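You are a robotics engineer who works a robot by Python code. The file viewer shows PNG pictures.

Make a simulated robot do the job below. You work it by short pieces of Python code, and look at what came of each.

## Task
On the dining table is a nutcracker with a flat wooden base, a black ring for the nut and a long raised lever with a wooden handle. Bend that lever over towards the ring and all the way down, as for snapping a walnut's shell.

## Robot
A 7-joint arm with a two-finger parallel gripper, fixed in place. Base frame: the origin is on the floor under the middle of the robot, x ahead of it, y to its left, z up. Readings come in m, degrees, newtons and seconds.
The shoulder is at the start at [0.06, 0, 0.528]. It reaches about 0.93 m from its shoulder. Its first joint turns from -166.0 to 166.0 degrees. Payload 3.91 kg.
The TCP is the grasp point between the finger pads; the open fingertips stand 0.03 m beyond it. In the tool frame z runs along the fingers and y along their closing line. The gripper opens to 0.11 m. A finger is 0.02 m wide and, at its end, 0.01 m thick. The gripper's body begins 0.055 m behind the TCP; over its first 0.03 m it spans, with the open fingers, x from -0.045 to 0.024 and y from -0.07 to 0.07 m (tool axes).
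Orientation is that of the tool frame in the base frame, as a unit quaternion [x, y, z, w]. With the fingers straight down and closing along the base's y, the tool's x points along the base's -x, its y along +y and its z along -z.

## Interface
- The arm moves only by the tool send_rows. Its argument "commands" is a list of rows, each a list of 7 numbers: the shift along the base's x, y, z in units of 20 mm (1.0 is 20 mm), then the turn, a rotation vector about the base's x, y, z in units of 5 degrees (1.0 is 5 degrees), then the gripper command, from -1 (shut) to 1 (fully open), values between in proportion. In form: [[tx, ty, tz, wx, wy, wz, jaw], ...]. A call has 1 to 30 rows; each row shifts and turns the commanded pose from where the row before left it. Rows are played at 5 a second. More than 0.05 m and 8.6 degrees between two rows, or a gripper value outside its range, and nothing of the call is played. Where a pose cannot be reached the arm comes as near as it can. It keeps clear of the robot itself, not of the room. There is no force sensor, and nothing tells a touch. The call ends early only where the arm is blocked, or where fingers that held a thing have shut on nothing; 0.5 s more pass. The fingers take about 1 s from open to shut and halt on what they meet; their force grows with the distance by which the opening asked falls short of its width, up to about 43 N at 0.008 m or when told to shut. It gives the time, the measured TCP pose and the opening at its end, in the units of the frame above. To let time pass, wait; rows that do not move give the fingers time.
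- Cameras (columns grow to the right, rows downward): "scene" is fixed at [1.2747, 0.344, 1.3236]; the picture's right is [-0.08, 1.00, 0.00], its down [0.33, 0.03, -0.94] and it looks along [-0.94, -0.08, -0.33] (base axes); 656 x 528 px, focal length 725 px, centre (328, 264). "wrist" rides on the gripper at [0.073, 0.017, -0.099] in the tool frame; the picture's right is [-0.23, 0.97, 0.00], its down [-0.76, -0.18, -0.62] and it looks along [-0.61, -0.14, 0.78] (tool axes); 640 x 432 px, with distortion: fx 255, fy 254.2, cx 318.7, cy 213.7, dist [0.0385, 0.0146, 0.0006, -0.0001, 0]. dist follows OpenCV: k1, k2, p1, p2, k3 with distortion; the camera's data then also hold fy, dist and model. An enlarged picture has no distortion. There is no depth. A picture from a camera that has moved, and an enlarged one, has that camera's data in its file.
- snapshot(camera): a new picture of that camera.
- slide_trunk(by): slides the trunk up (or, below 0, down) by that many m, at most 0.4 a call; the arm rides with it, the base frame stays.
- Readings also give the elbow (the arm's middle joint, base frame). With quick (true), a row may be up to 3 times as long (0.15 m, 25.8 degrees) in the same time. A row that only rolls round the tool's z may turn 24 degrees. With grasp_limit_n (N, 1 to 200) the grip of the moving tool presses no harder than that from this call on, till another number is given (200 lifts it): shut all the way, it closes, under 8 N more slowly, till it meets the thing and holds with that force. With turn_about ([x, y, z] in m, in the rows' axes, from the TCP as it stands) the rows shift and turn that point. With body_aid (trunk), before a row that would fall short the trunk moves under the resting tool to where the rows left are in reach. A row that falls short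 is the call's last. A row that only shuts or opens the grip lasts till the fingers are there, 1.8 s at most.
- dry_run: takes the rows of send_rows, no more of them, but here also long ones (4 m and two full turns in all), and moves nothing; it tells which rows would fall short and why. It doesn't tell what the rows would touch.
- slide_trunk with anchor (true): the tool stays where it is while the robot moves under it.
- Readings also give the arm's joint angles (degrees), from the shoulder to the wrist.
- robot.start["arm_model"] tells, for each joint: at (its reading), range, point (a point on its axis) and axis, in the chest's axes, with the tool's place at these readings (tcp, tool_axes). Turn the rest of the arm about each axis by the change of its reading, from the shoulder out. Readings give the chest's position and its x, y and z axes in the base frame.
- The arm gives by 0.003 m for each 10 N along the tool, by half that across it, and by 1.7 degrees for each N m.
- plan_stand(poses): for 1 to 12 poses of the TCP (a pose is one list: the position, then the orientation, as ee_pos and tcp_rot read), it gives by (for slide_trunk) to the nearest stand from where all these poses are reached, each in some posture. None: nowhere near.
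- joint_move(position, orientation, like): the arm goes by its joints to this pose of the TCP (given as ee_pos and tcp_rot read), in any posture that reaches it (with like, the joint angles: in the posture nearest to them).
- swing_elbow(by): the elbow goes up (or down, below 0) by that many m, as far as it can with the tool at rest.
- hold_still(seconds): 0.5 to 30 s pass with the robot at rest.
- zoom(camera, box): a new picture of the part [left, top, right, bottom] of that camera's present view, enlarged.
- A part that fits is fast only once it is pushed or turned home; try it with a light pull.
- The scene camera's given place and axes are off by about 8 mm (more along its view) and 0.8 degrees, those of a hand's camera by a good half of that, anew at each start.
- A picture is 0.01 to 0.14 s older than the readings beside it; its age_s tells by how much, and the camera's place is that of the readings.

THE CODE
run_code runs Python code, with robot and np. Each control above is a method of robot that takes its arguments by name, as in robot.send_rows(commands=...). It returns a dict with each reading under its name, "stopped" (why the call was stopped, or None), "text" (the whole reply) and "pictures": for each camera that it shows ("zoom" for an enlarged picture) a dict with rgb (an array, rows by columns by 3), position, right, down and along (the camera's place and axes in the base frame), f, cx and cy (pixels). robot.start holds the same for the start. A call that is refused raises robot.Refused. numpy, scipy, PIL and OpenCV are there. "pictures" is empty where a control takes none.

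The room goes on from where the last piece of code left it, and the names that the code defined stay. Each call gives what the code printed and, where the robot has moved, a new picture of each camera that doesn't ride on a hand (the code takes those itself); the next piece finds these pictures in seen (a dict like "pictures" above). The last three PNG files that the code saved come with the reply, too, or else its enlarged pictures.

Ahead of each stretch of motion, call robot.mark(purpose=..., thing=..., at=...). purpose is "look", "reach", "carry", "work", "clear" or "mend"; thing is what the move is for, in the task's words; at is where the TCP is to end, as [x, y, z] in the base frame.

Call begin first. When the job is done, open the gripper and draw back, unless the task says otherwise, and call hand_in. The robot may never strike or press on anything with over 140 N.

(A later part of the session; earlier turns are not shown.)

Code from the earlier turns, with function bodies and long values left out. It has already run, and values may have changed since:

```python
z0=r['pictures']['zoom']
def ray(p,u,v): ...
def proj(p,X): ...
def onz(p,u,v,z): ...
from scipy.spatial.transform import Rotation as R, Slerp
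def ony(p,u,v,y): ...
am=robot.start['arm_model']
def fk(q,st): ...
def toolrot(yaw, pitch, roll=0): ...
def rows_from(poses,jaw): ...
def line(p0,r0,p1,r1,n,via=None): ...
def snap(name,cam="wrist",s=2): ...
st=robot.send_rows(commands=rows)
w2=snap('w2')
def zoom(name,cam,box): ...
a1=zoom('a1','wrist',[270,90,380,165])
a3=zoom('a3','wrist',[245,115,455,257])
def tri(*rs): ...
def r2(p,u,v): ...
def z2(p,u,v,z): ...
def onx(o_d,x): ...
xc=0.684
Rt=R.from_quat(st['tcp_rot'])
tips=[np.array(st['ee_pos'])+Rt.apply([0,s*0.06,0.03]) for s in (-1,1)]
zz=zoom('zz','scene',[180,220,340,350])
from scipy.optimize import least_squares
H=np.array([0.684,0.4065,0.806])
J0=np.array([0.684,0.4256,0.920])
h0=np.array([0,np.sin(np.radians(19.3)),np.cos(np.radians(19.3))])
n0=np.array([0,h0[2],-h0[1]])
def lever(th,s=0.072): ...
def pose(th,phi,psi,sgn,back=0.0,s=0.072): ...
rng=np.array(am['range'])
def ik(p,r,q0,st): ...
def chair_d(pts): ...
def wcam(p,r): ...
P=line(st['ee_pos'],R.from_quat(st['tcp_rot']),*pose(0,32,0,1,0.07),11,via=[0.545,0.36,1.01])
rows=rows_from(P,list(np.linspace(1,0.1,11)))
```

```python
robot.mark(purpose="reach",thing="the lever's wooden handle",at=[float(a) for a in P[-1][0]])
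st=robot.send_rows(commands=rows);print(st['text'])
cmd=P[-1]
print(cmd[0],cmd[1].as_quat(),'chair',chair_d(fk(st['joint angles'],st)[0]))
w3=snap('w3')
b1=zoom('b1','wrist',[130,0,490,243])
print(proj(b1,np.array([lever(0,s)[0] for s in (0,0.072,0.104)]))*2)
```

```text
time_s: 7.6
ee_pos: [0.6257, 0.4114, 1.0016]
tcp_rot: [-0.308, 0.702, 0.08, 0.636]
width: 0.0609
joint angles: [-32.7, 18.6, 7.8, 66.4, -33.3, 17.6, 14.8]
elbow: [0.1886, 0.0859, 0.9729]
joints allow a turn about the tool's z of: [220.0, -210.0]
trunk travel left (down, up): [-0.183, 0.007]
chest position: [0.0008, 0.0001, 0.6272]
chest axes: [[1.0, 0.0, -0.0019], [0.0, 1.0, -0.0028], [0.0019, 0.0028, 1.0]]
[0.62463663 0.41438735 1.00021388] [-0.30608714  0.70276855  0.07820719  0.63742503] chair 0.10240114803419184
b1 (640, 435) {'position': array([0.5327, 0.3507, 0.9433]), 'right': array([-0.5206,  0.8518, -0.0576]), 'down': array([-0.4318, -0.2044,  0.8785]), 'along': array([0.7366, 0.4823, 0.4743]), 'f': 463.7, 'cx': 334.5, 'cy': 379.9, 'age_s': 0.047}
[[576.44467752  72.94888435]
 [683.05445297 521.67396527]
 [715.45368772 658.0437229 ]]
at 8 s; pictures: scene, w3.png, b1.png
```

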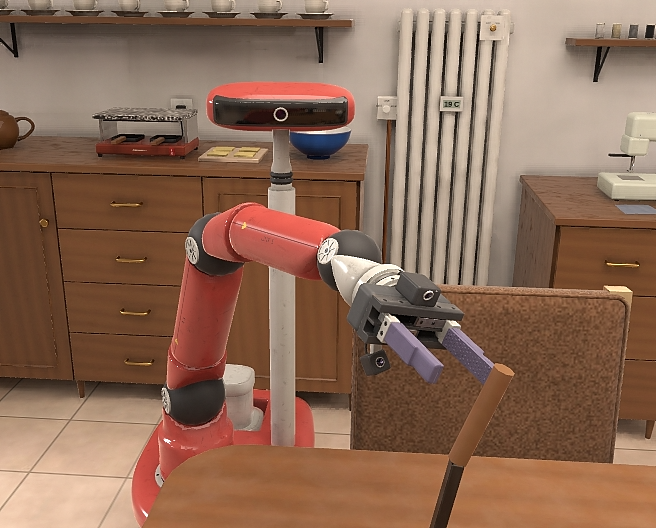

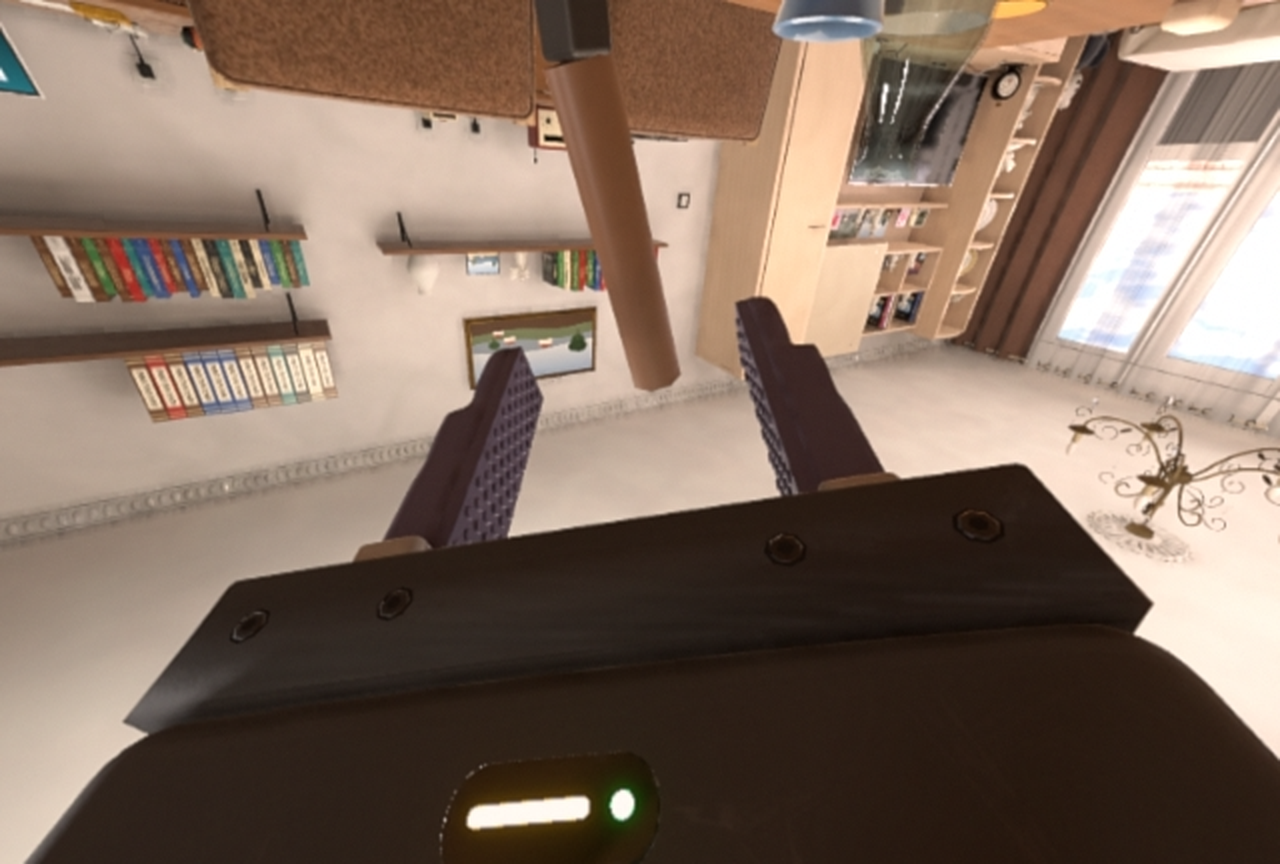

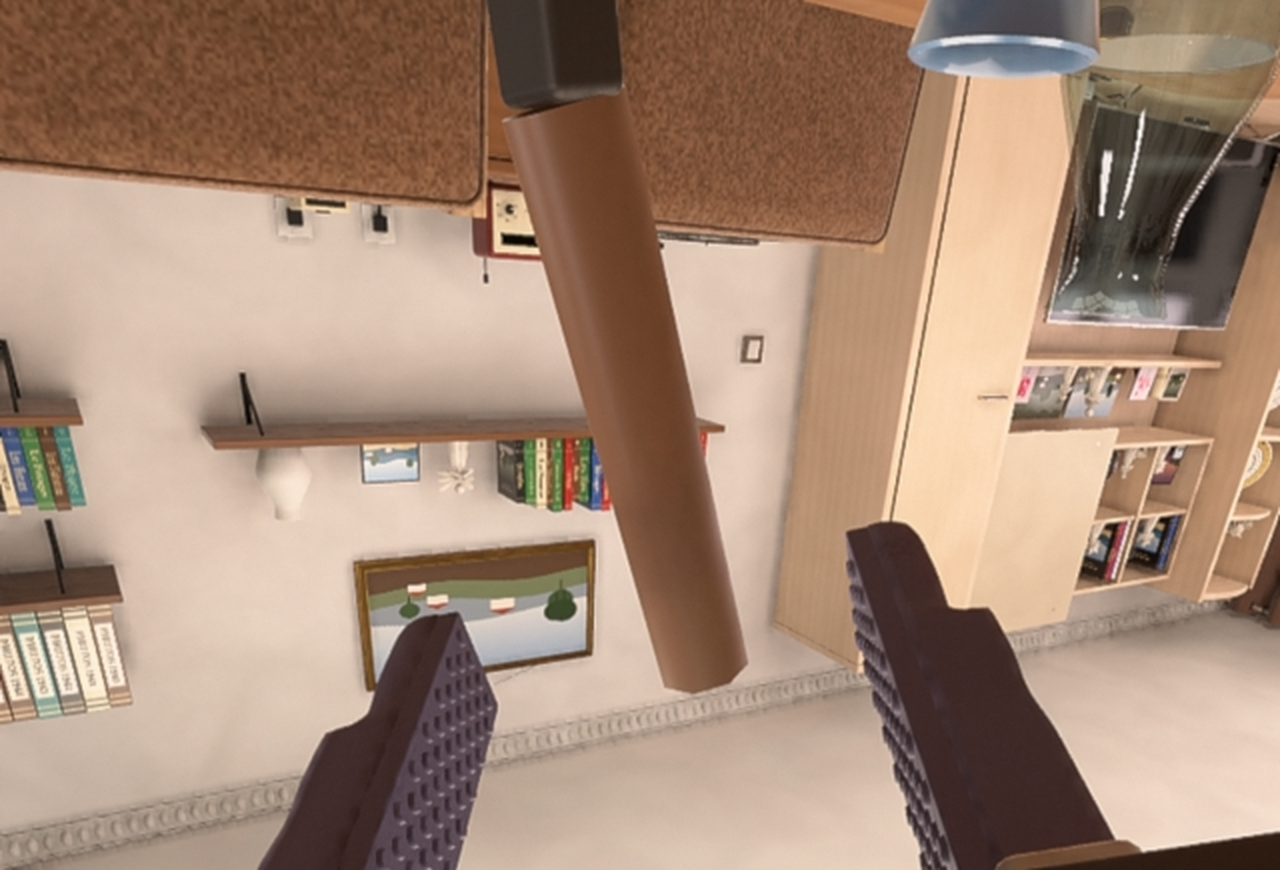

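```python
def rs(u,v):  # scene zoom z0, corrected by the fingertip check
    return ray(z0,u+26/2946*2127.6,v+17/2946*2127.6)
print('junction',tri(rs(292,327),r2(a3,657,575),r2(b1,564,104)), tri(r2(a3,657,575),r2(b1,564,104)))
print('tip',tri(rs(428,63),r2(b1,704,672)))
zz=zoom('zz','scene',[370,290,540,420])
Rt=R.from_quat(st['tcp_rot'])
print(proj(zz,np.array([np.array(st['ee_pos'])+Rt.apply([0,s*0.0355,0.03]) for s in (-1,1)]))*2)
print(proj(b1,np.array([np.array(st['ee_pos'])+Rt.apply([x,s*0.0305,0.03]) for s in (-1,1) for x in (-0.01,0.01)]))*2)
```

```text
junction (array([0.6836, 0.4241, 0.9222]), [0.0011, 0.0021, 0.0019]) (array([0.6795, 0.4205, 0.9233]), [0.0015, 0.0015])
tip (array([0.6876, 0.4595, 1.0216]), [0.001, 0.001])
zz (656, 528) {'position': array([1.2747, 0.344 , 1.3236]), 'right': array([-0.0796,  0.9968,  0.    ]), 'down': array([ 0.327 ,  0.0261, -0.9447]), 'along': array([-0.9417, -0.0752, -0.3281]), 'f': 2798.9, 'cx': -162.1, 'cy': -87.2, 'age_s': 0.023}
[[530.377824   691.16330249]
 [954.75586339 706.57340357]]
[[509.03268598 718.94615031]
 [467.11973228 619.61624499]
 [865.51572376 649.80935658]
 [852.23500553 538.19005262]]
at 8 s; pictures: zz.png
```

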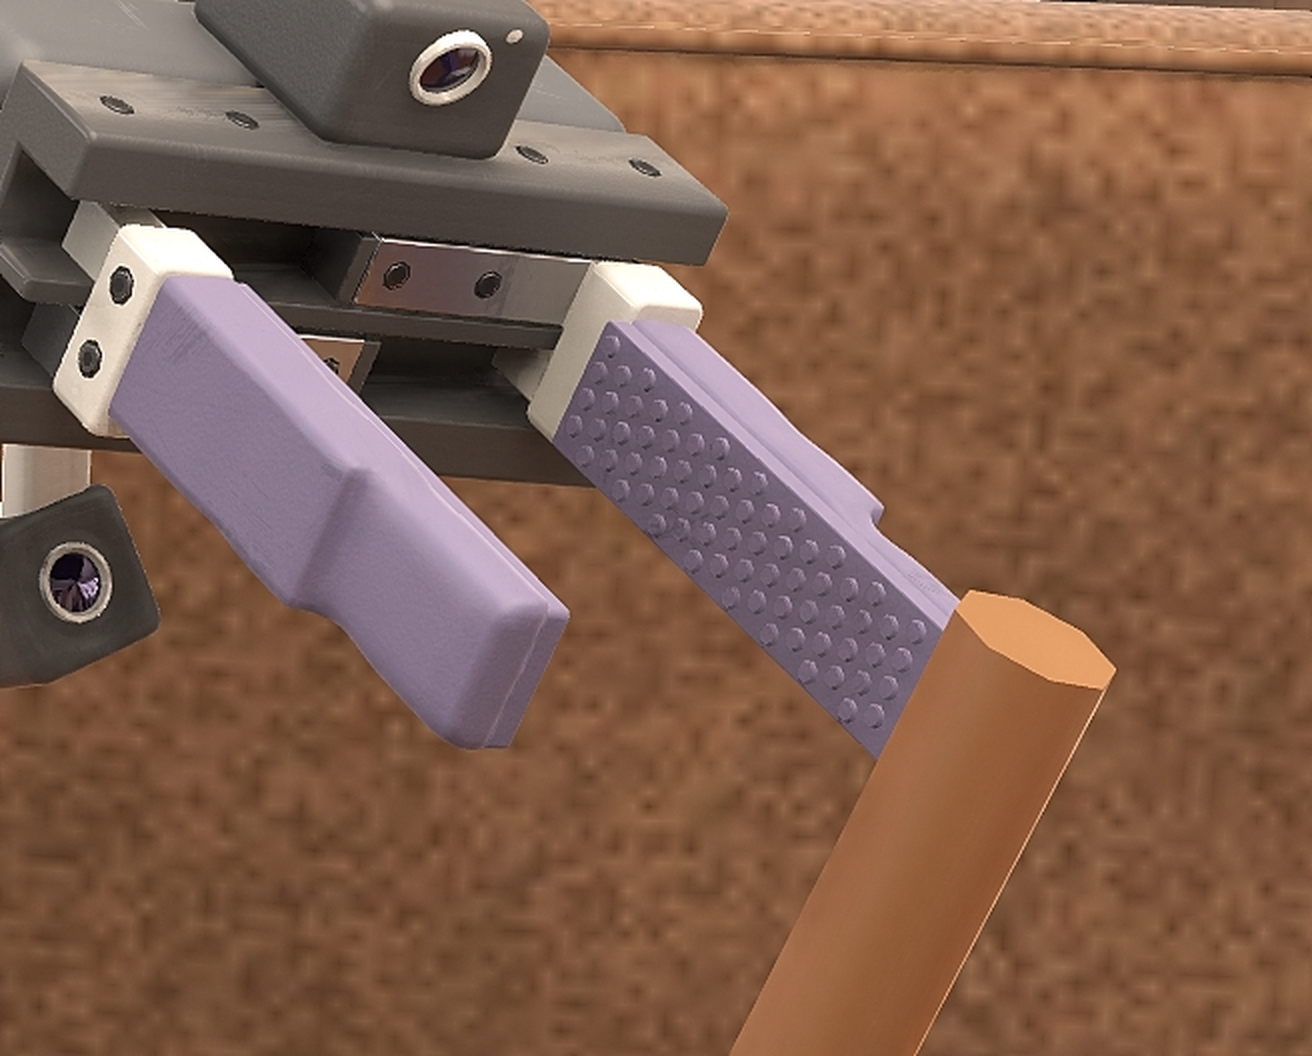

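```python
H=np.array([0.6845,0.406,0.807]);J0=np.array([0.6845,0.4245,0.922])
jw=lambda w:2*w/0.11-1
def cur(): return np.array(st['ee_pos']),R.from_quat(st['tcp_rot'])
P=line(*cur(),*pose(0,32,0,1,0.0),6)
rows=rows_from(P,[jw(w) for w in (0.057,0.052,0.046,0.04,0.033,0.026)])
print(robot.dry_run(commands=rows)['text'])
robot.mark(purpose="reach",thing="the lever's wooden handle",at=[float(a) for a in P[-1][0]])
st=robot.send_rows(commands=rows);print(st['text'])
print(P[-1][0],P[-1][1].as_quat(),'chair',chair_d(fk(st['joint angles'],st)[0]))
c1=zoom('c1','wrist',[130,0,490,243])
zz=zoom('zz','scene',[380,320,580,528])
```

```text
every row is in reach
time_s: 9.3
ee_pos: [0.6839, 0.4504, 0.9883]
tcp_rot: [-0.309, 0.703, 0.078, 0.636]
width: 0.0259
joint angles: [-32.0, 32.7, 11.7, 46.3, -31.4, 23.6, 8.2]
elbow: [0.2568, 0.1307, 0.9253]
joints allow a turn about the tool's z of: [200.0, -190.0]
trunk travel left (down, up): [-0.183, 0.007]
chest position: [0.0011, 0.0003, 0.6272]
chest axes: [[1.0, 0.0, -0.0024], [0.0, 1.0, -0.0031], [0.0024, 0.0031, 1.0]]
[0.6845     0.44829704 0.98995367] [-0.30608714  0.70276855  0.07820719  0.63742503] chair 0.09716522673336517
c1 (640, 435) {'position': array([0.591 , 0.3887, 0.932 ]), 'right': array([-0.5194,  0.8525, -0.059 ]), 'down': array([-0.4338, -0.2035,  0.8777]), 'along': array([0.7362, 0.4815, 0.4756]), 'f': 463.7, 'cx': 334.5, 'cy': 379.9, 'age_s': 0.042}
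zz (656, 528) {'position': array([1.2747, 0.344 , 1.3236]), 'right': array([-0.0796,  0.9968,  0.    ]), 'down': array([ 0.327 ,  0.0261, -0.9447]), 'along': array([-0.9417, -0.0752, -0.3281]), 'f': 1841.2, 'cx': -57.8, 'cy': -142.2, 'age_s': 0.051}
at 9 s; pictures: scene, c1.png, zz.png
```

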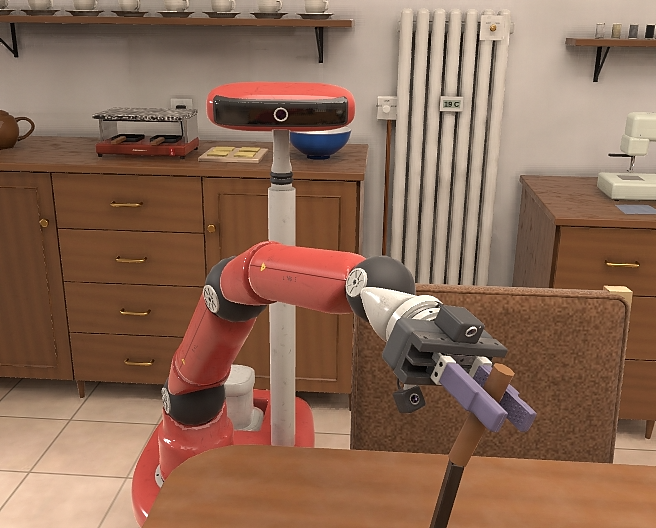

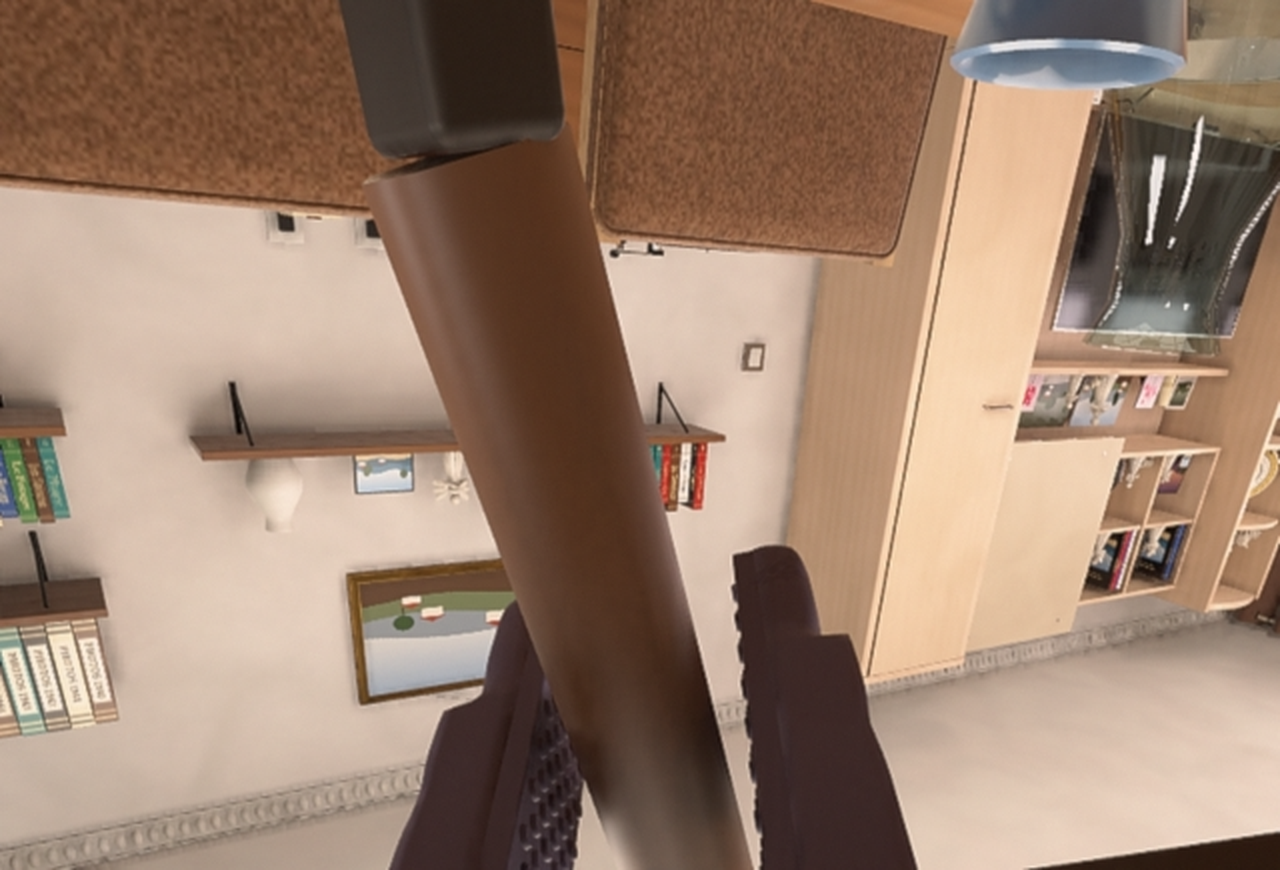

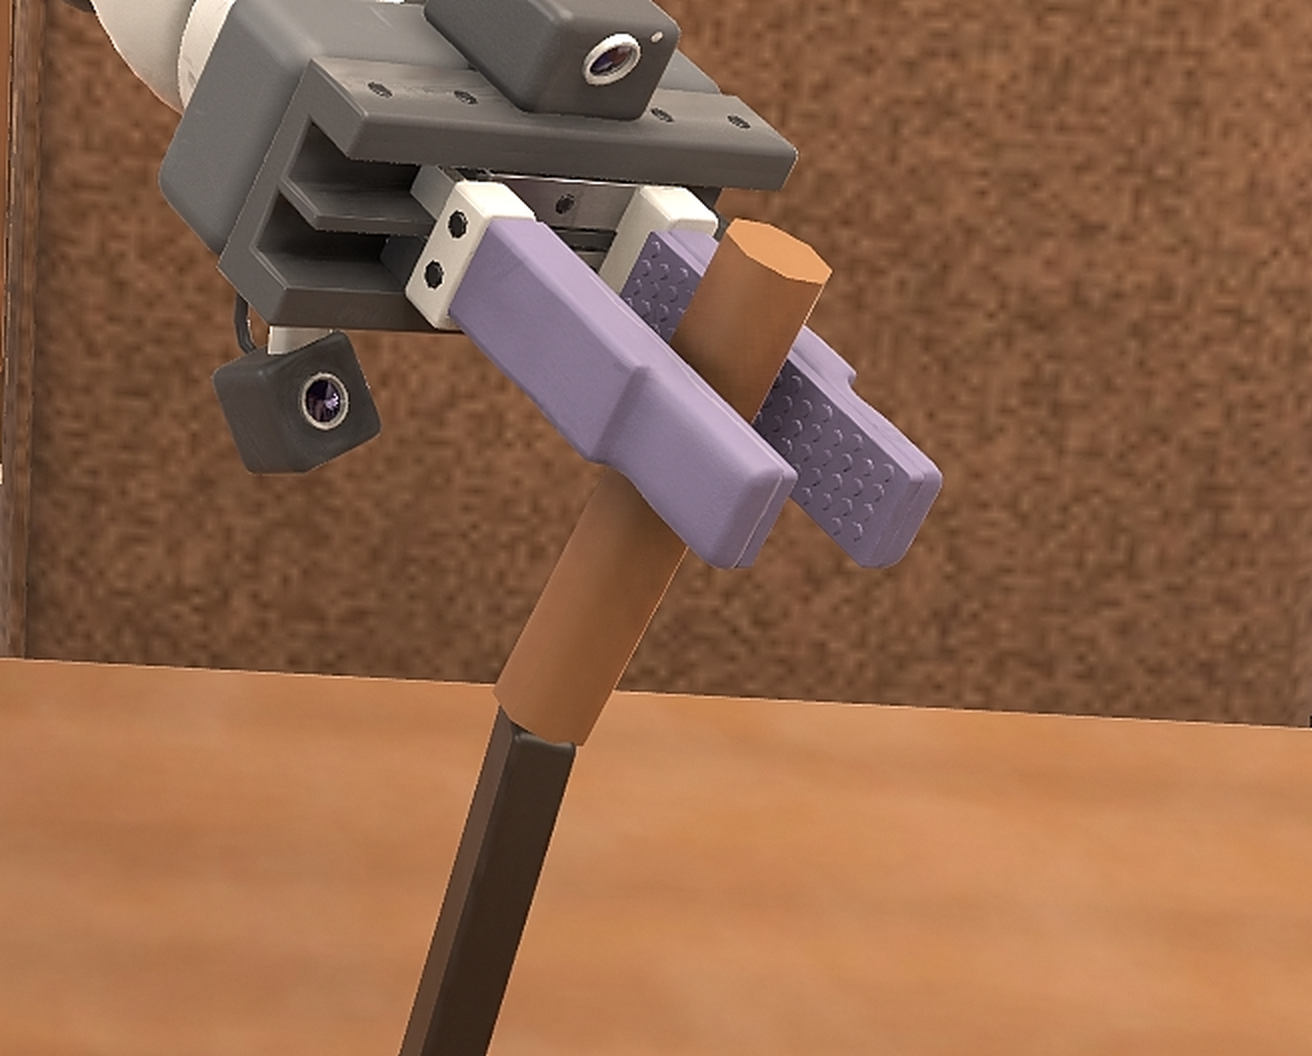

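```python
print('junction',tri(r2(c1,470,158),r2(b1,564,104),rs(292,327)))
def sweep_pose(th): return pose(th,32-0.8*th,0.2*th,1,min(0.00018*th,0.009+0.00005*(th-50)) if th>50 else 0.00018*th)
ts=np.linspace(0,1,14);ths=50*(0.5*ts+0.5*(3*ts**2-2*ts**3))
P=[cur()]+[sweep_pose(t) for t in ths[1:]]
rows=rows_from(P,jw(0.026))
d=robot.dry_run(commands=rows);print(d['text'],np.linalg.norm(np.array(rows)[:,3:6],axis=1).max()*5)
if 'every row' in d['text']:
    robot.mark(purpose="work",thing="the nutcracker's lever",at=[float(a) for a in P[-1][0]])
    st=robot.send_rows(commands=rows);print(st['text'])
    print(P[-1][0],P[-1][1].as_quat(),'chair',chair_d(fk(st['joint angles'],st)[0]))
    d1=snap('d1')
    zz=zoom('zz','scene',[230,330,480,528])
    print(proj(d1,np.array([lever(50,s)[0] for s in (0,0.072,0.104)]))*2)
    print(proj(zz,np.array([lever(50,s)[0] for s in (0,0.072,0.104)]))*2-np.array([52,34])*zz['f']/2946)
```

```text
junction (array([0.6863, 0.4249, 0.9244]), [0.0008, 0.0007, 0.0001])
every row is in reach 6.067283738409364
time_s: 12.8
ee_pos: [0.6766, 0.2942, 0.9606]
tcp_rot: [0.224, 0.748, 0.157, 0.605]
width: 0.0259
joint angles: [-64.6, 24.7, -44.7, 69.6, -41.8, 29.0, 92.7]
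elbow: [0.1629, 0.1532, 0.959]
joints allow a turn about the tool's z of: [140.0, -270.0]
trunk travel left (down, up): [-0.183, 0.007]
chest position: [0.0008, 0.0002, 0.6269]
chest axes: [[1.0, 0.0, -0.0019], [0.0, 1.0, -0.0029], [0.0019, 0.0029, 1.0]]
[0.67572299 0.29330013 0.95897534] [0.22127113 0.74878713 0.15905018 0.60420192] chair 0.07300987521195852
zz (656, 528) {'position': array([1.2747, 0.344 , 1.3236]), 'right': array([-0.0796,  0.9968,  0.    ]), 'down': array([ 0.327 ,  0.0261, -0.9447]), 'along': array([-0.9417, -0.0752, -0.3281]), 'f': 1903.3, 'cx': 257.2, 'cy': -164.7, 'age_s': 0.022}
[[550.85531584  59.19532249]
 [636.99312766 396.66325233]
 [662.07087132 494.77275539]]
[[659.94172624 802.67128711]
 [459.41968916 499.63937   ]
 [366.93773296 359.87924741]]
at 13 s; pictures: scene, d1.png, zz.png
```

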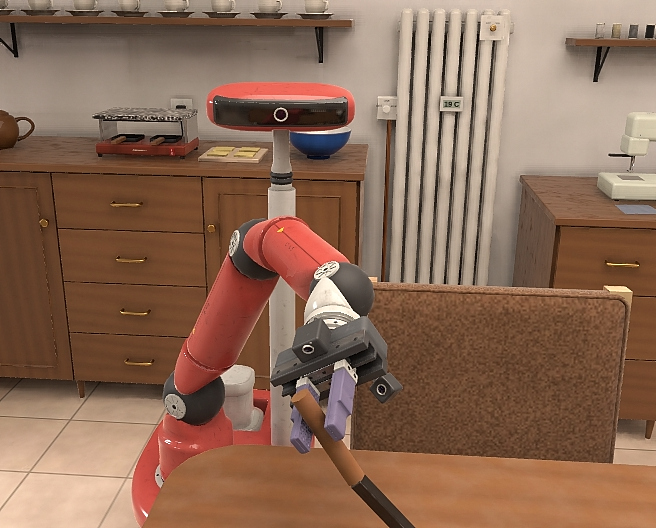

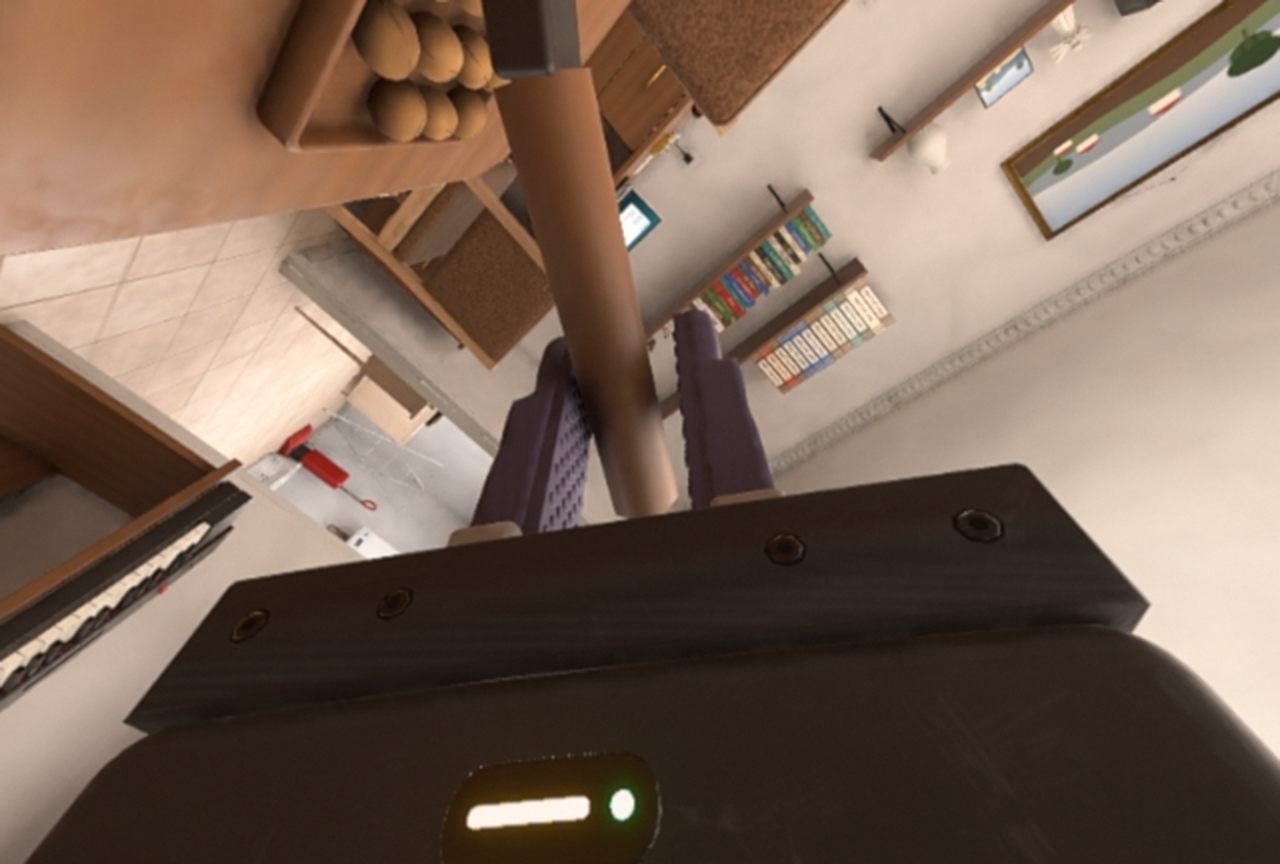

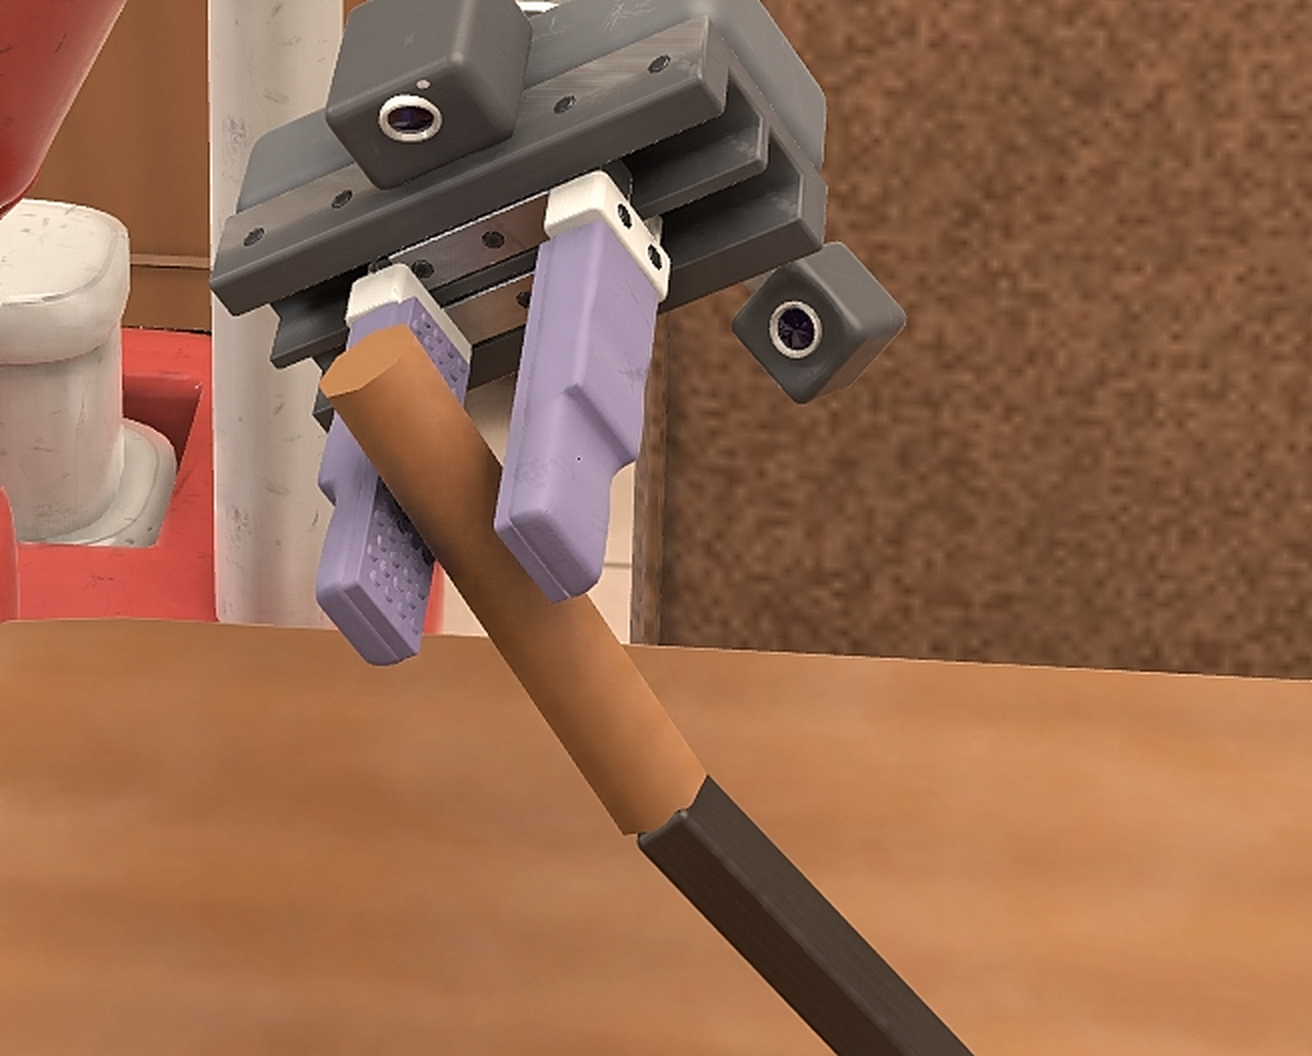

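```python
print('nut',onx(r2(a1,471,385),0.6845))
def sp2(th):
    u=(th-50)/42
    return pose(th,-8-40*u,10+10*u,1,0.009+0.003*u)
ts=np.linspace(0,1,13);ths=50+42*(0.5*ts+0.5*(3*ts**2-2*ts**3))
P=[cur()]+[sp2(t) for t in ths[1:]]
rows=rows_from(P,jw(0.026))
d=robot.dry_run(commands=rows);print(d['text'],np.linalg.norm(np.array(rows)[:,3:6],axis=1).max()*5)
if 'every row' in d['text']:
    robot.mark(purpose="work",thing="the nutcracker's lever",at=[float(a) for a in P[-1][0]])
    st=robot.send_rows(commands=rows);print(st['text'])
    print(P[-1][0],P[-1][1].as_quat(),'chair',chair_d(fk(st['joint angles'],st)[0]))
    e1=snap('e1')
    e2=zoom('e2','wrist',[130,0,490,260])
    print(proj(e1,np.array([lever(92,s)[0] for s in (0,0.072,0.104)]))*2)
    print(proj(e1,np.array([[0.640,0.194,0.7685],[0.7265,0.193,0.7685]]))*2)
```

```text
nut [0.6845 0.3636 0.7833]
every row is in reach 6.455910657724321
time_s: 15.7
ee_pos: [0.6769, 0.2192, 0.8514]
tcp_rot: [0.579, 0.741, 0.254, 0.226]
width: 0.0263
joint angles: [-37.8, 24.0, -25.6, 65.0, 6.9, 53.4, 91.8]
elbow: [0.2165, 0.0979, 0.9575]
joints allow a turn about the tool's z of: [90.0, -280.0]
trunk travel left (down, up): [-0.183, 0.007]
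chest position: [0.001, -0.0002, 0.6269]
chest axes: [[1.0, 0.0, -0.0023], [0.0, 1.0, -0.0023], [0.0023, 0.0023, 1.0]]
[0.67695467 0.22025505 0.85210761] [0.57892256 0.74099307 0.25565083 0.2245453 ] chair 0.1688307431189904
e2 (640, 435) {'position': array([0.6096, 0.2839, 0.9352]), 'right': array([ 0.7767, -0.0279,  0.6293]), 'down': array([-0.3503, -0.8494,  0.3946]), 'along': array([ 0.5235, -0.527 , -0.6695]), 'f': 436.3, 'cx': 333.7, 'cy': 355.8, 'age_s': 0.054}
[[574.20037509  71.90961953]
 [644.32885079 390.09940847]
 [668.1961671  497.93131745]]
[[405.70114606 427.26290262]
 [610.64156028 359.36387765]]
at 16 s; pictures: scene, e1.png, e2.png
```

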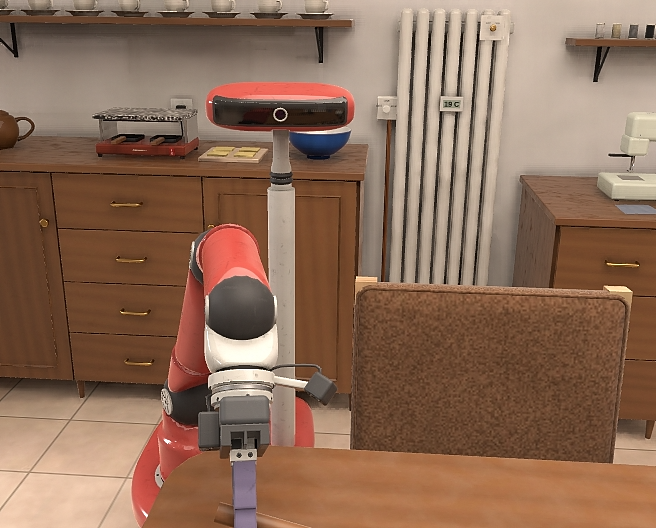

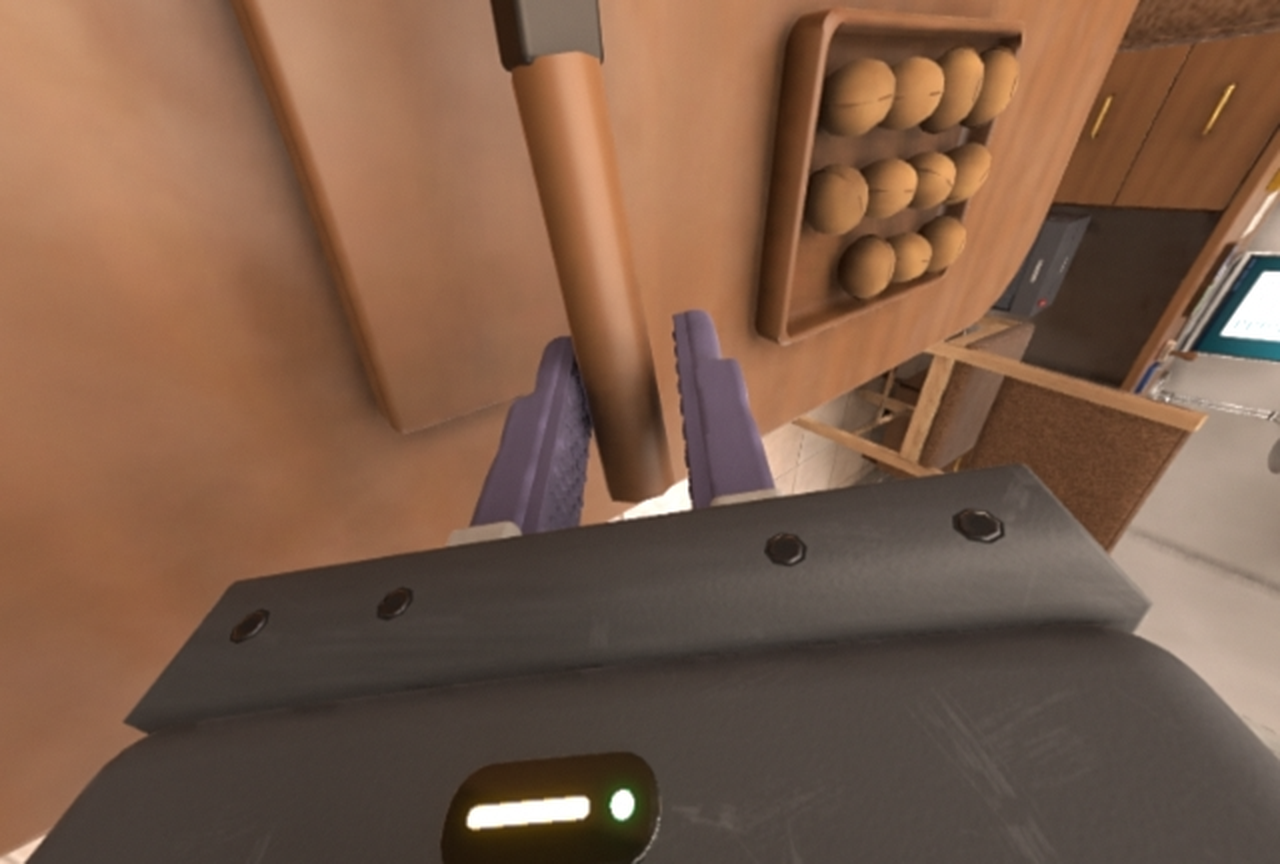

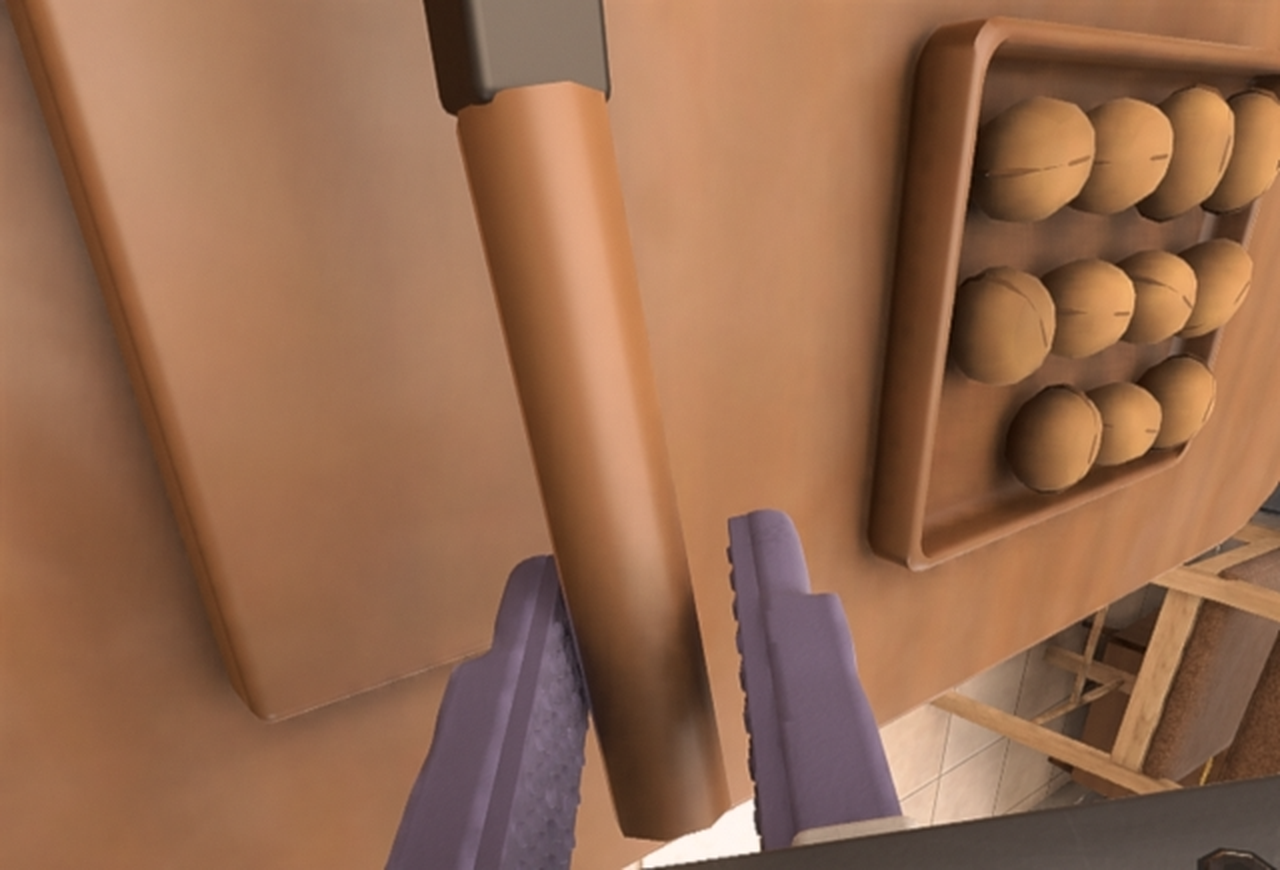

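```python
def sp3(th): return pose(th,-48,20,1,0.012)
def report(tgt):
    p,r=cur();e=p-tgt[0];et=r.inv().apply(e)
    F=r.apply(et/np.array([0.00015,0.00015,0.0003]))
    G=p+r.apply([0,0,0.012]);v=G-H;v0=lever(0)[0]-H
    print('err mm',(e*1000).round(1),'F',F.round(0),'rot err',np.degrees((r*tgt[1].inv()).as_rotvec()).round(1),'theta',round(np.degrees(np.arctan2(-v[1],v[2])-np.arctan2(-v0[1],v0[2])),1))
P=[cur()]+[sp3(t) for t in (93.5,95,96.5,98,99.2,100)]
rows=rows_from(P,[jw(0.021),jw(0.016),-1,-1,-1,-1])
robot.mark(purpose="work",thing="the nutcracker's lever",at=[float(a) for a in P[-1][0]])
st=robot.send_rows(commands=rows);print(st['text']);report(P[-1])
f1=zoom('f1','wrist',[60,0,490,290])
print(proj(f1,np.array([lever(100,s)[0] for s in (0,0.072,0.104)]))*2)
print(proj(f1,np.array([[0.640,0.194,0.7685],[0.7265,0.193,0.7685]]))*2)
```

```text
time_s: 17.7
ee_pos: [0.6773, 0.2161, 0.8262]
tcp_rot: [0.595, 0.719, 0.309, 0.182]
width: 0.0198
joint angles: [-34.3, 21.3, -22.2, 73.8, 14.8, 44.6, 89.2]
elbow: [0.211, 0.0827, 0.9661]
joints allow a turn about the tool's z of: [100.0, -300.0]
trunk travel left (down, up): [-0.183, 0.007]
chest position: [0.001, -0.0001, 0.6269]
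chest axes: [[1.0, 0.0001, -0.0022], [-0.0001, 1.0, -0.0024], [0.0022, 0.0024, 1.0]]
err mm [0.3 0.3 0.4] F [2. 2. 3.] rot err [ 0.4 -0.  -0.2] theta 99.9
f1 (640, 435) {'position': array([0.6114, 0.2662, 0.9172]), 'right': array([ 0.7752, -0.1237,  0.6195]), 'down': array([-0.3532, -0.8979,  0.2625]), 'along': array([ 0.5238, -0.4223, -0.7397]), 'f': 391.0, 'cx': 379.8, 'cy': 318.4, 'age_s': 0.031}
[[650.13119738 101.44642332]
 [762.10404405 581.94426122]
 [801.04881487 749.06404727]]
[[452.67446174 715.73790047]
 [783.54528744 582.53756442]]
at 18 s; pictures: scene, f1.png
```

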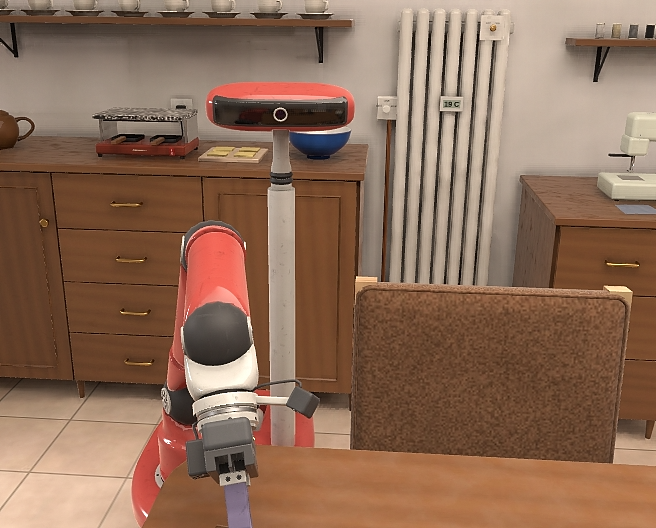

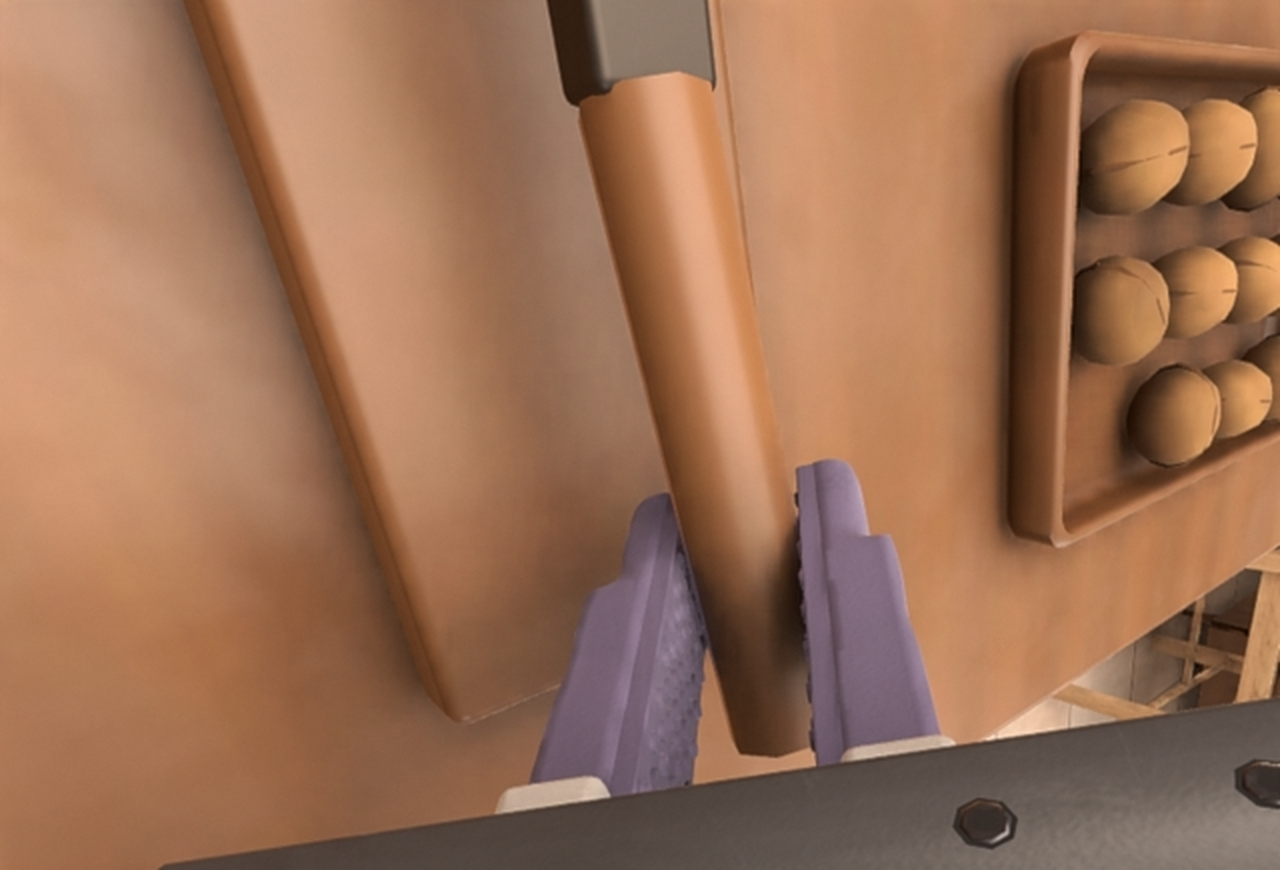

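```python
def lowtip():
    p,r=cur();w=st['width']/2+0.01
    return min((p+r.apply([x,y,0.03]))[2] for x in (-.01,.01) for y in (-w,w))
print(lowtip())
P=[cur()]+[sp3(t) for t in (101,102.3,103.6,104.5)]
rows=rows_from(P,-1)
robot.mark(purpose="work",thing="the nutcracker's lever",at=[float(a) for a in P[-1][0]])
st=robot.send_rows(commands=rows);print(st['text']);report(P[-1]);print(lowtip())
f2=zoom('f2','wrist',[60,0,490,290])
print(proj(f2,np.array([lever(104.5,s)[0] for s in (0,0.072,0.104)]))*2)
print(proj(f2,np.array([[0.640,0.194,0.7685],[0.7265,0.193,0.7685]]))*2)
```

```text
0.7897013542538899
time_s: 18.8
ee_pos: [0.6758, 0.2153, 0.8176]
tcp_rot: [0.594, 0.712, 0.336, 0.166]
width: 0.0198
joint angles: [-32.1, 20.5, -20.1, 76.8, 19.0, 41.0, 86.2]
elbow: [0.205, 0.0754, 0.9657]
joints allow a turn about the tool's z of: [100.0, -300.0]
trunk travel left (down, up): [-0.183, 0.007]
chest position: [0.0003, -0.0002, 0.6272]
chest axes: [[1.0, 0.0001, -0.001], [-0.0001, 1.0, -0.0022], [0.001, 0.0022, 1.0]]
err mm [-1.2  0.4  6.8] F [ 4.  8. 32.] rot err [-0.5 -0.7  0.5] theta 102.4
0.7809549488518663
f2 (640, 435) {'position': array([0.6074, 0.2598, 0.9113]), 'right': array([ 0.7684, -0.1521,  0.6216]), 'down': array([-0.3466, -0.9155,  0.2045]), 'along': array([ 0.5379, -0.3725, -0.7562]), 'f': 391.0, 'cx': 379.8, 'cy': 318.4, 'age_s': 0.044}
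[[646.59710329 117.15996508]
 [746.73648752 574.91970954]
 [781.69900238 734.74126217]]
[[479.66892077 739.67996699]
 [810.87332715 599.7623014 ]]
at 19 s; pictures: scene, f2.png
```

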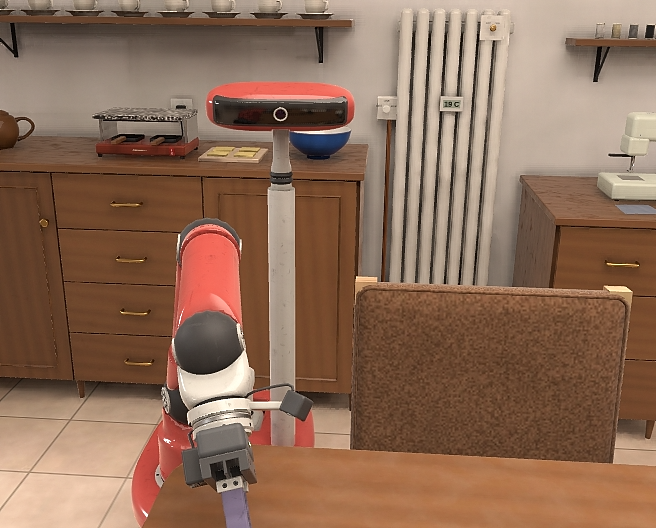

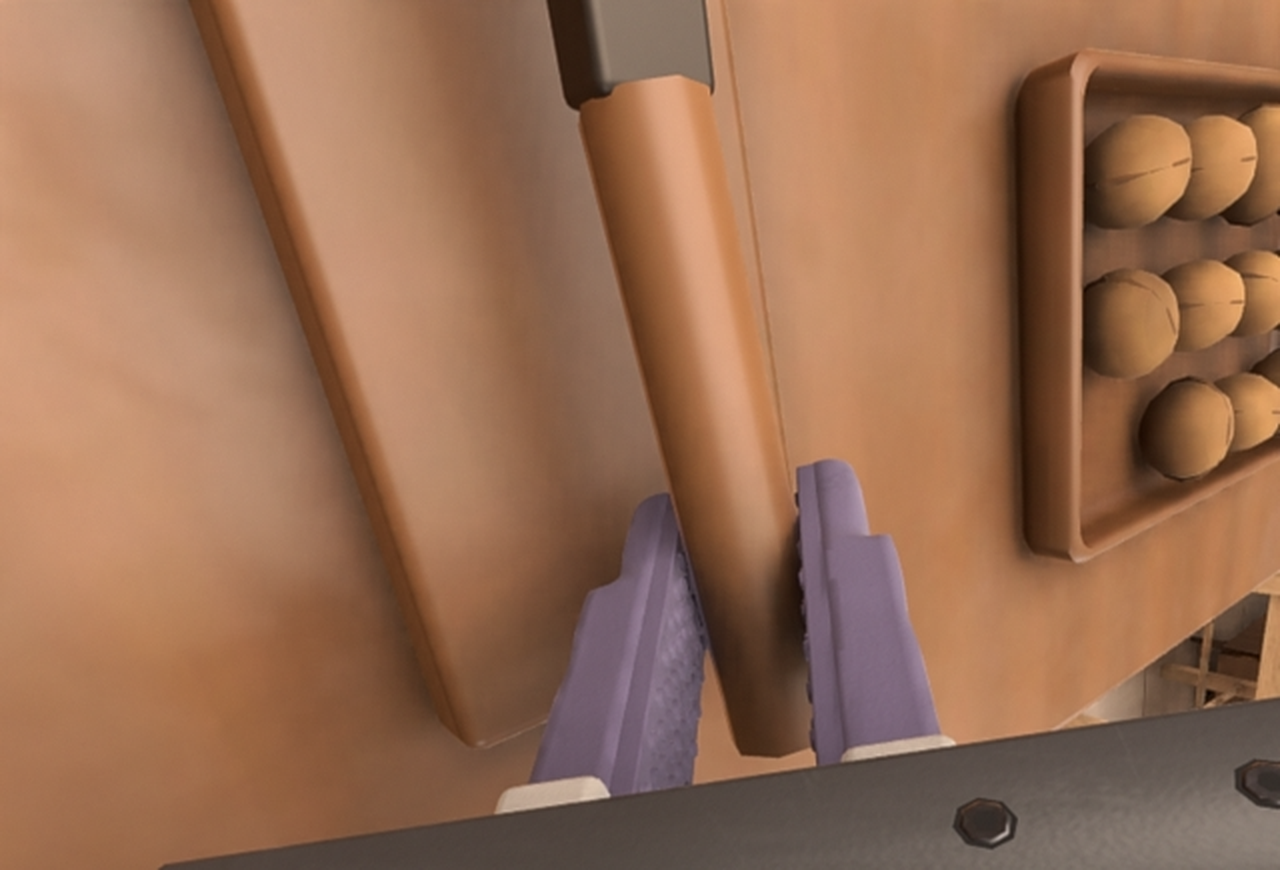

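```python
last=P[-1]
P=[last]+[sp3(t) for t in (105.1,105.8,106.4)]
rows=rows_from(P,-1)
robot.mark(purpose="work",thing="the nutcracker's lever",at=[float(a) for a in P[-1][0]])
st=robot.send_rows(commands=rows);print(st['text']);report(P[-1]);print(lowtip())
f3=zoom('f3','wrist',[60,0,490,290])
print(proj(f3,np.array([[0.640,0.194,0.7685],[0.7265,0.193,0.7685]]))*2)
```

```text
time_s: 19.5
ee_pos: [0.6768, 0.2158, 0.8167]
tcp_rot: [0.591, 0.709, 0.349, 0.163]
width: 0.0198
joint angles: [-31.0, 20.0, -19.0, 78.2, 21.1, 39.1, 84.3]
elbow: [0.2036, 0.0746, 0.9682]
joints allow a turn about the tool's z of: [100.0, -310.0]
trunk travel left (down, up): [-0.183, 0.007]
chest position: [0.0002, 0.0013, 0.6275]
chest axes: [[1.0, 0.0, -0.0003], [0.0, 1.0, -0.002], [0.0003, 0.002, 1.0]]
err mm [-0.2  0.9 12.2] F [17. 15. 62.] rot err [-1.1 -1.6  0.9] theta 102.6
0.7801083432300476
f3 (640, 435) {'position': array([0.6068, 0.2563, 0.9112]), 'right': array([ 0.7608, -0.1592,  0.6291]), 'down': array([-0.3398, -0.9236,  0.1774]), 'along': array([ 0.5529, -0.3487, -0.7568]), 'f': 391.0, 'cx': 379.8, 'cy': 318.4, 'age_s': 0.042}
[[471.27471019 747.40671407]
 [804.91630592 606.81442485]]
at 19 s; pictures: scene, f3.png
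```

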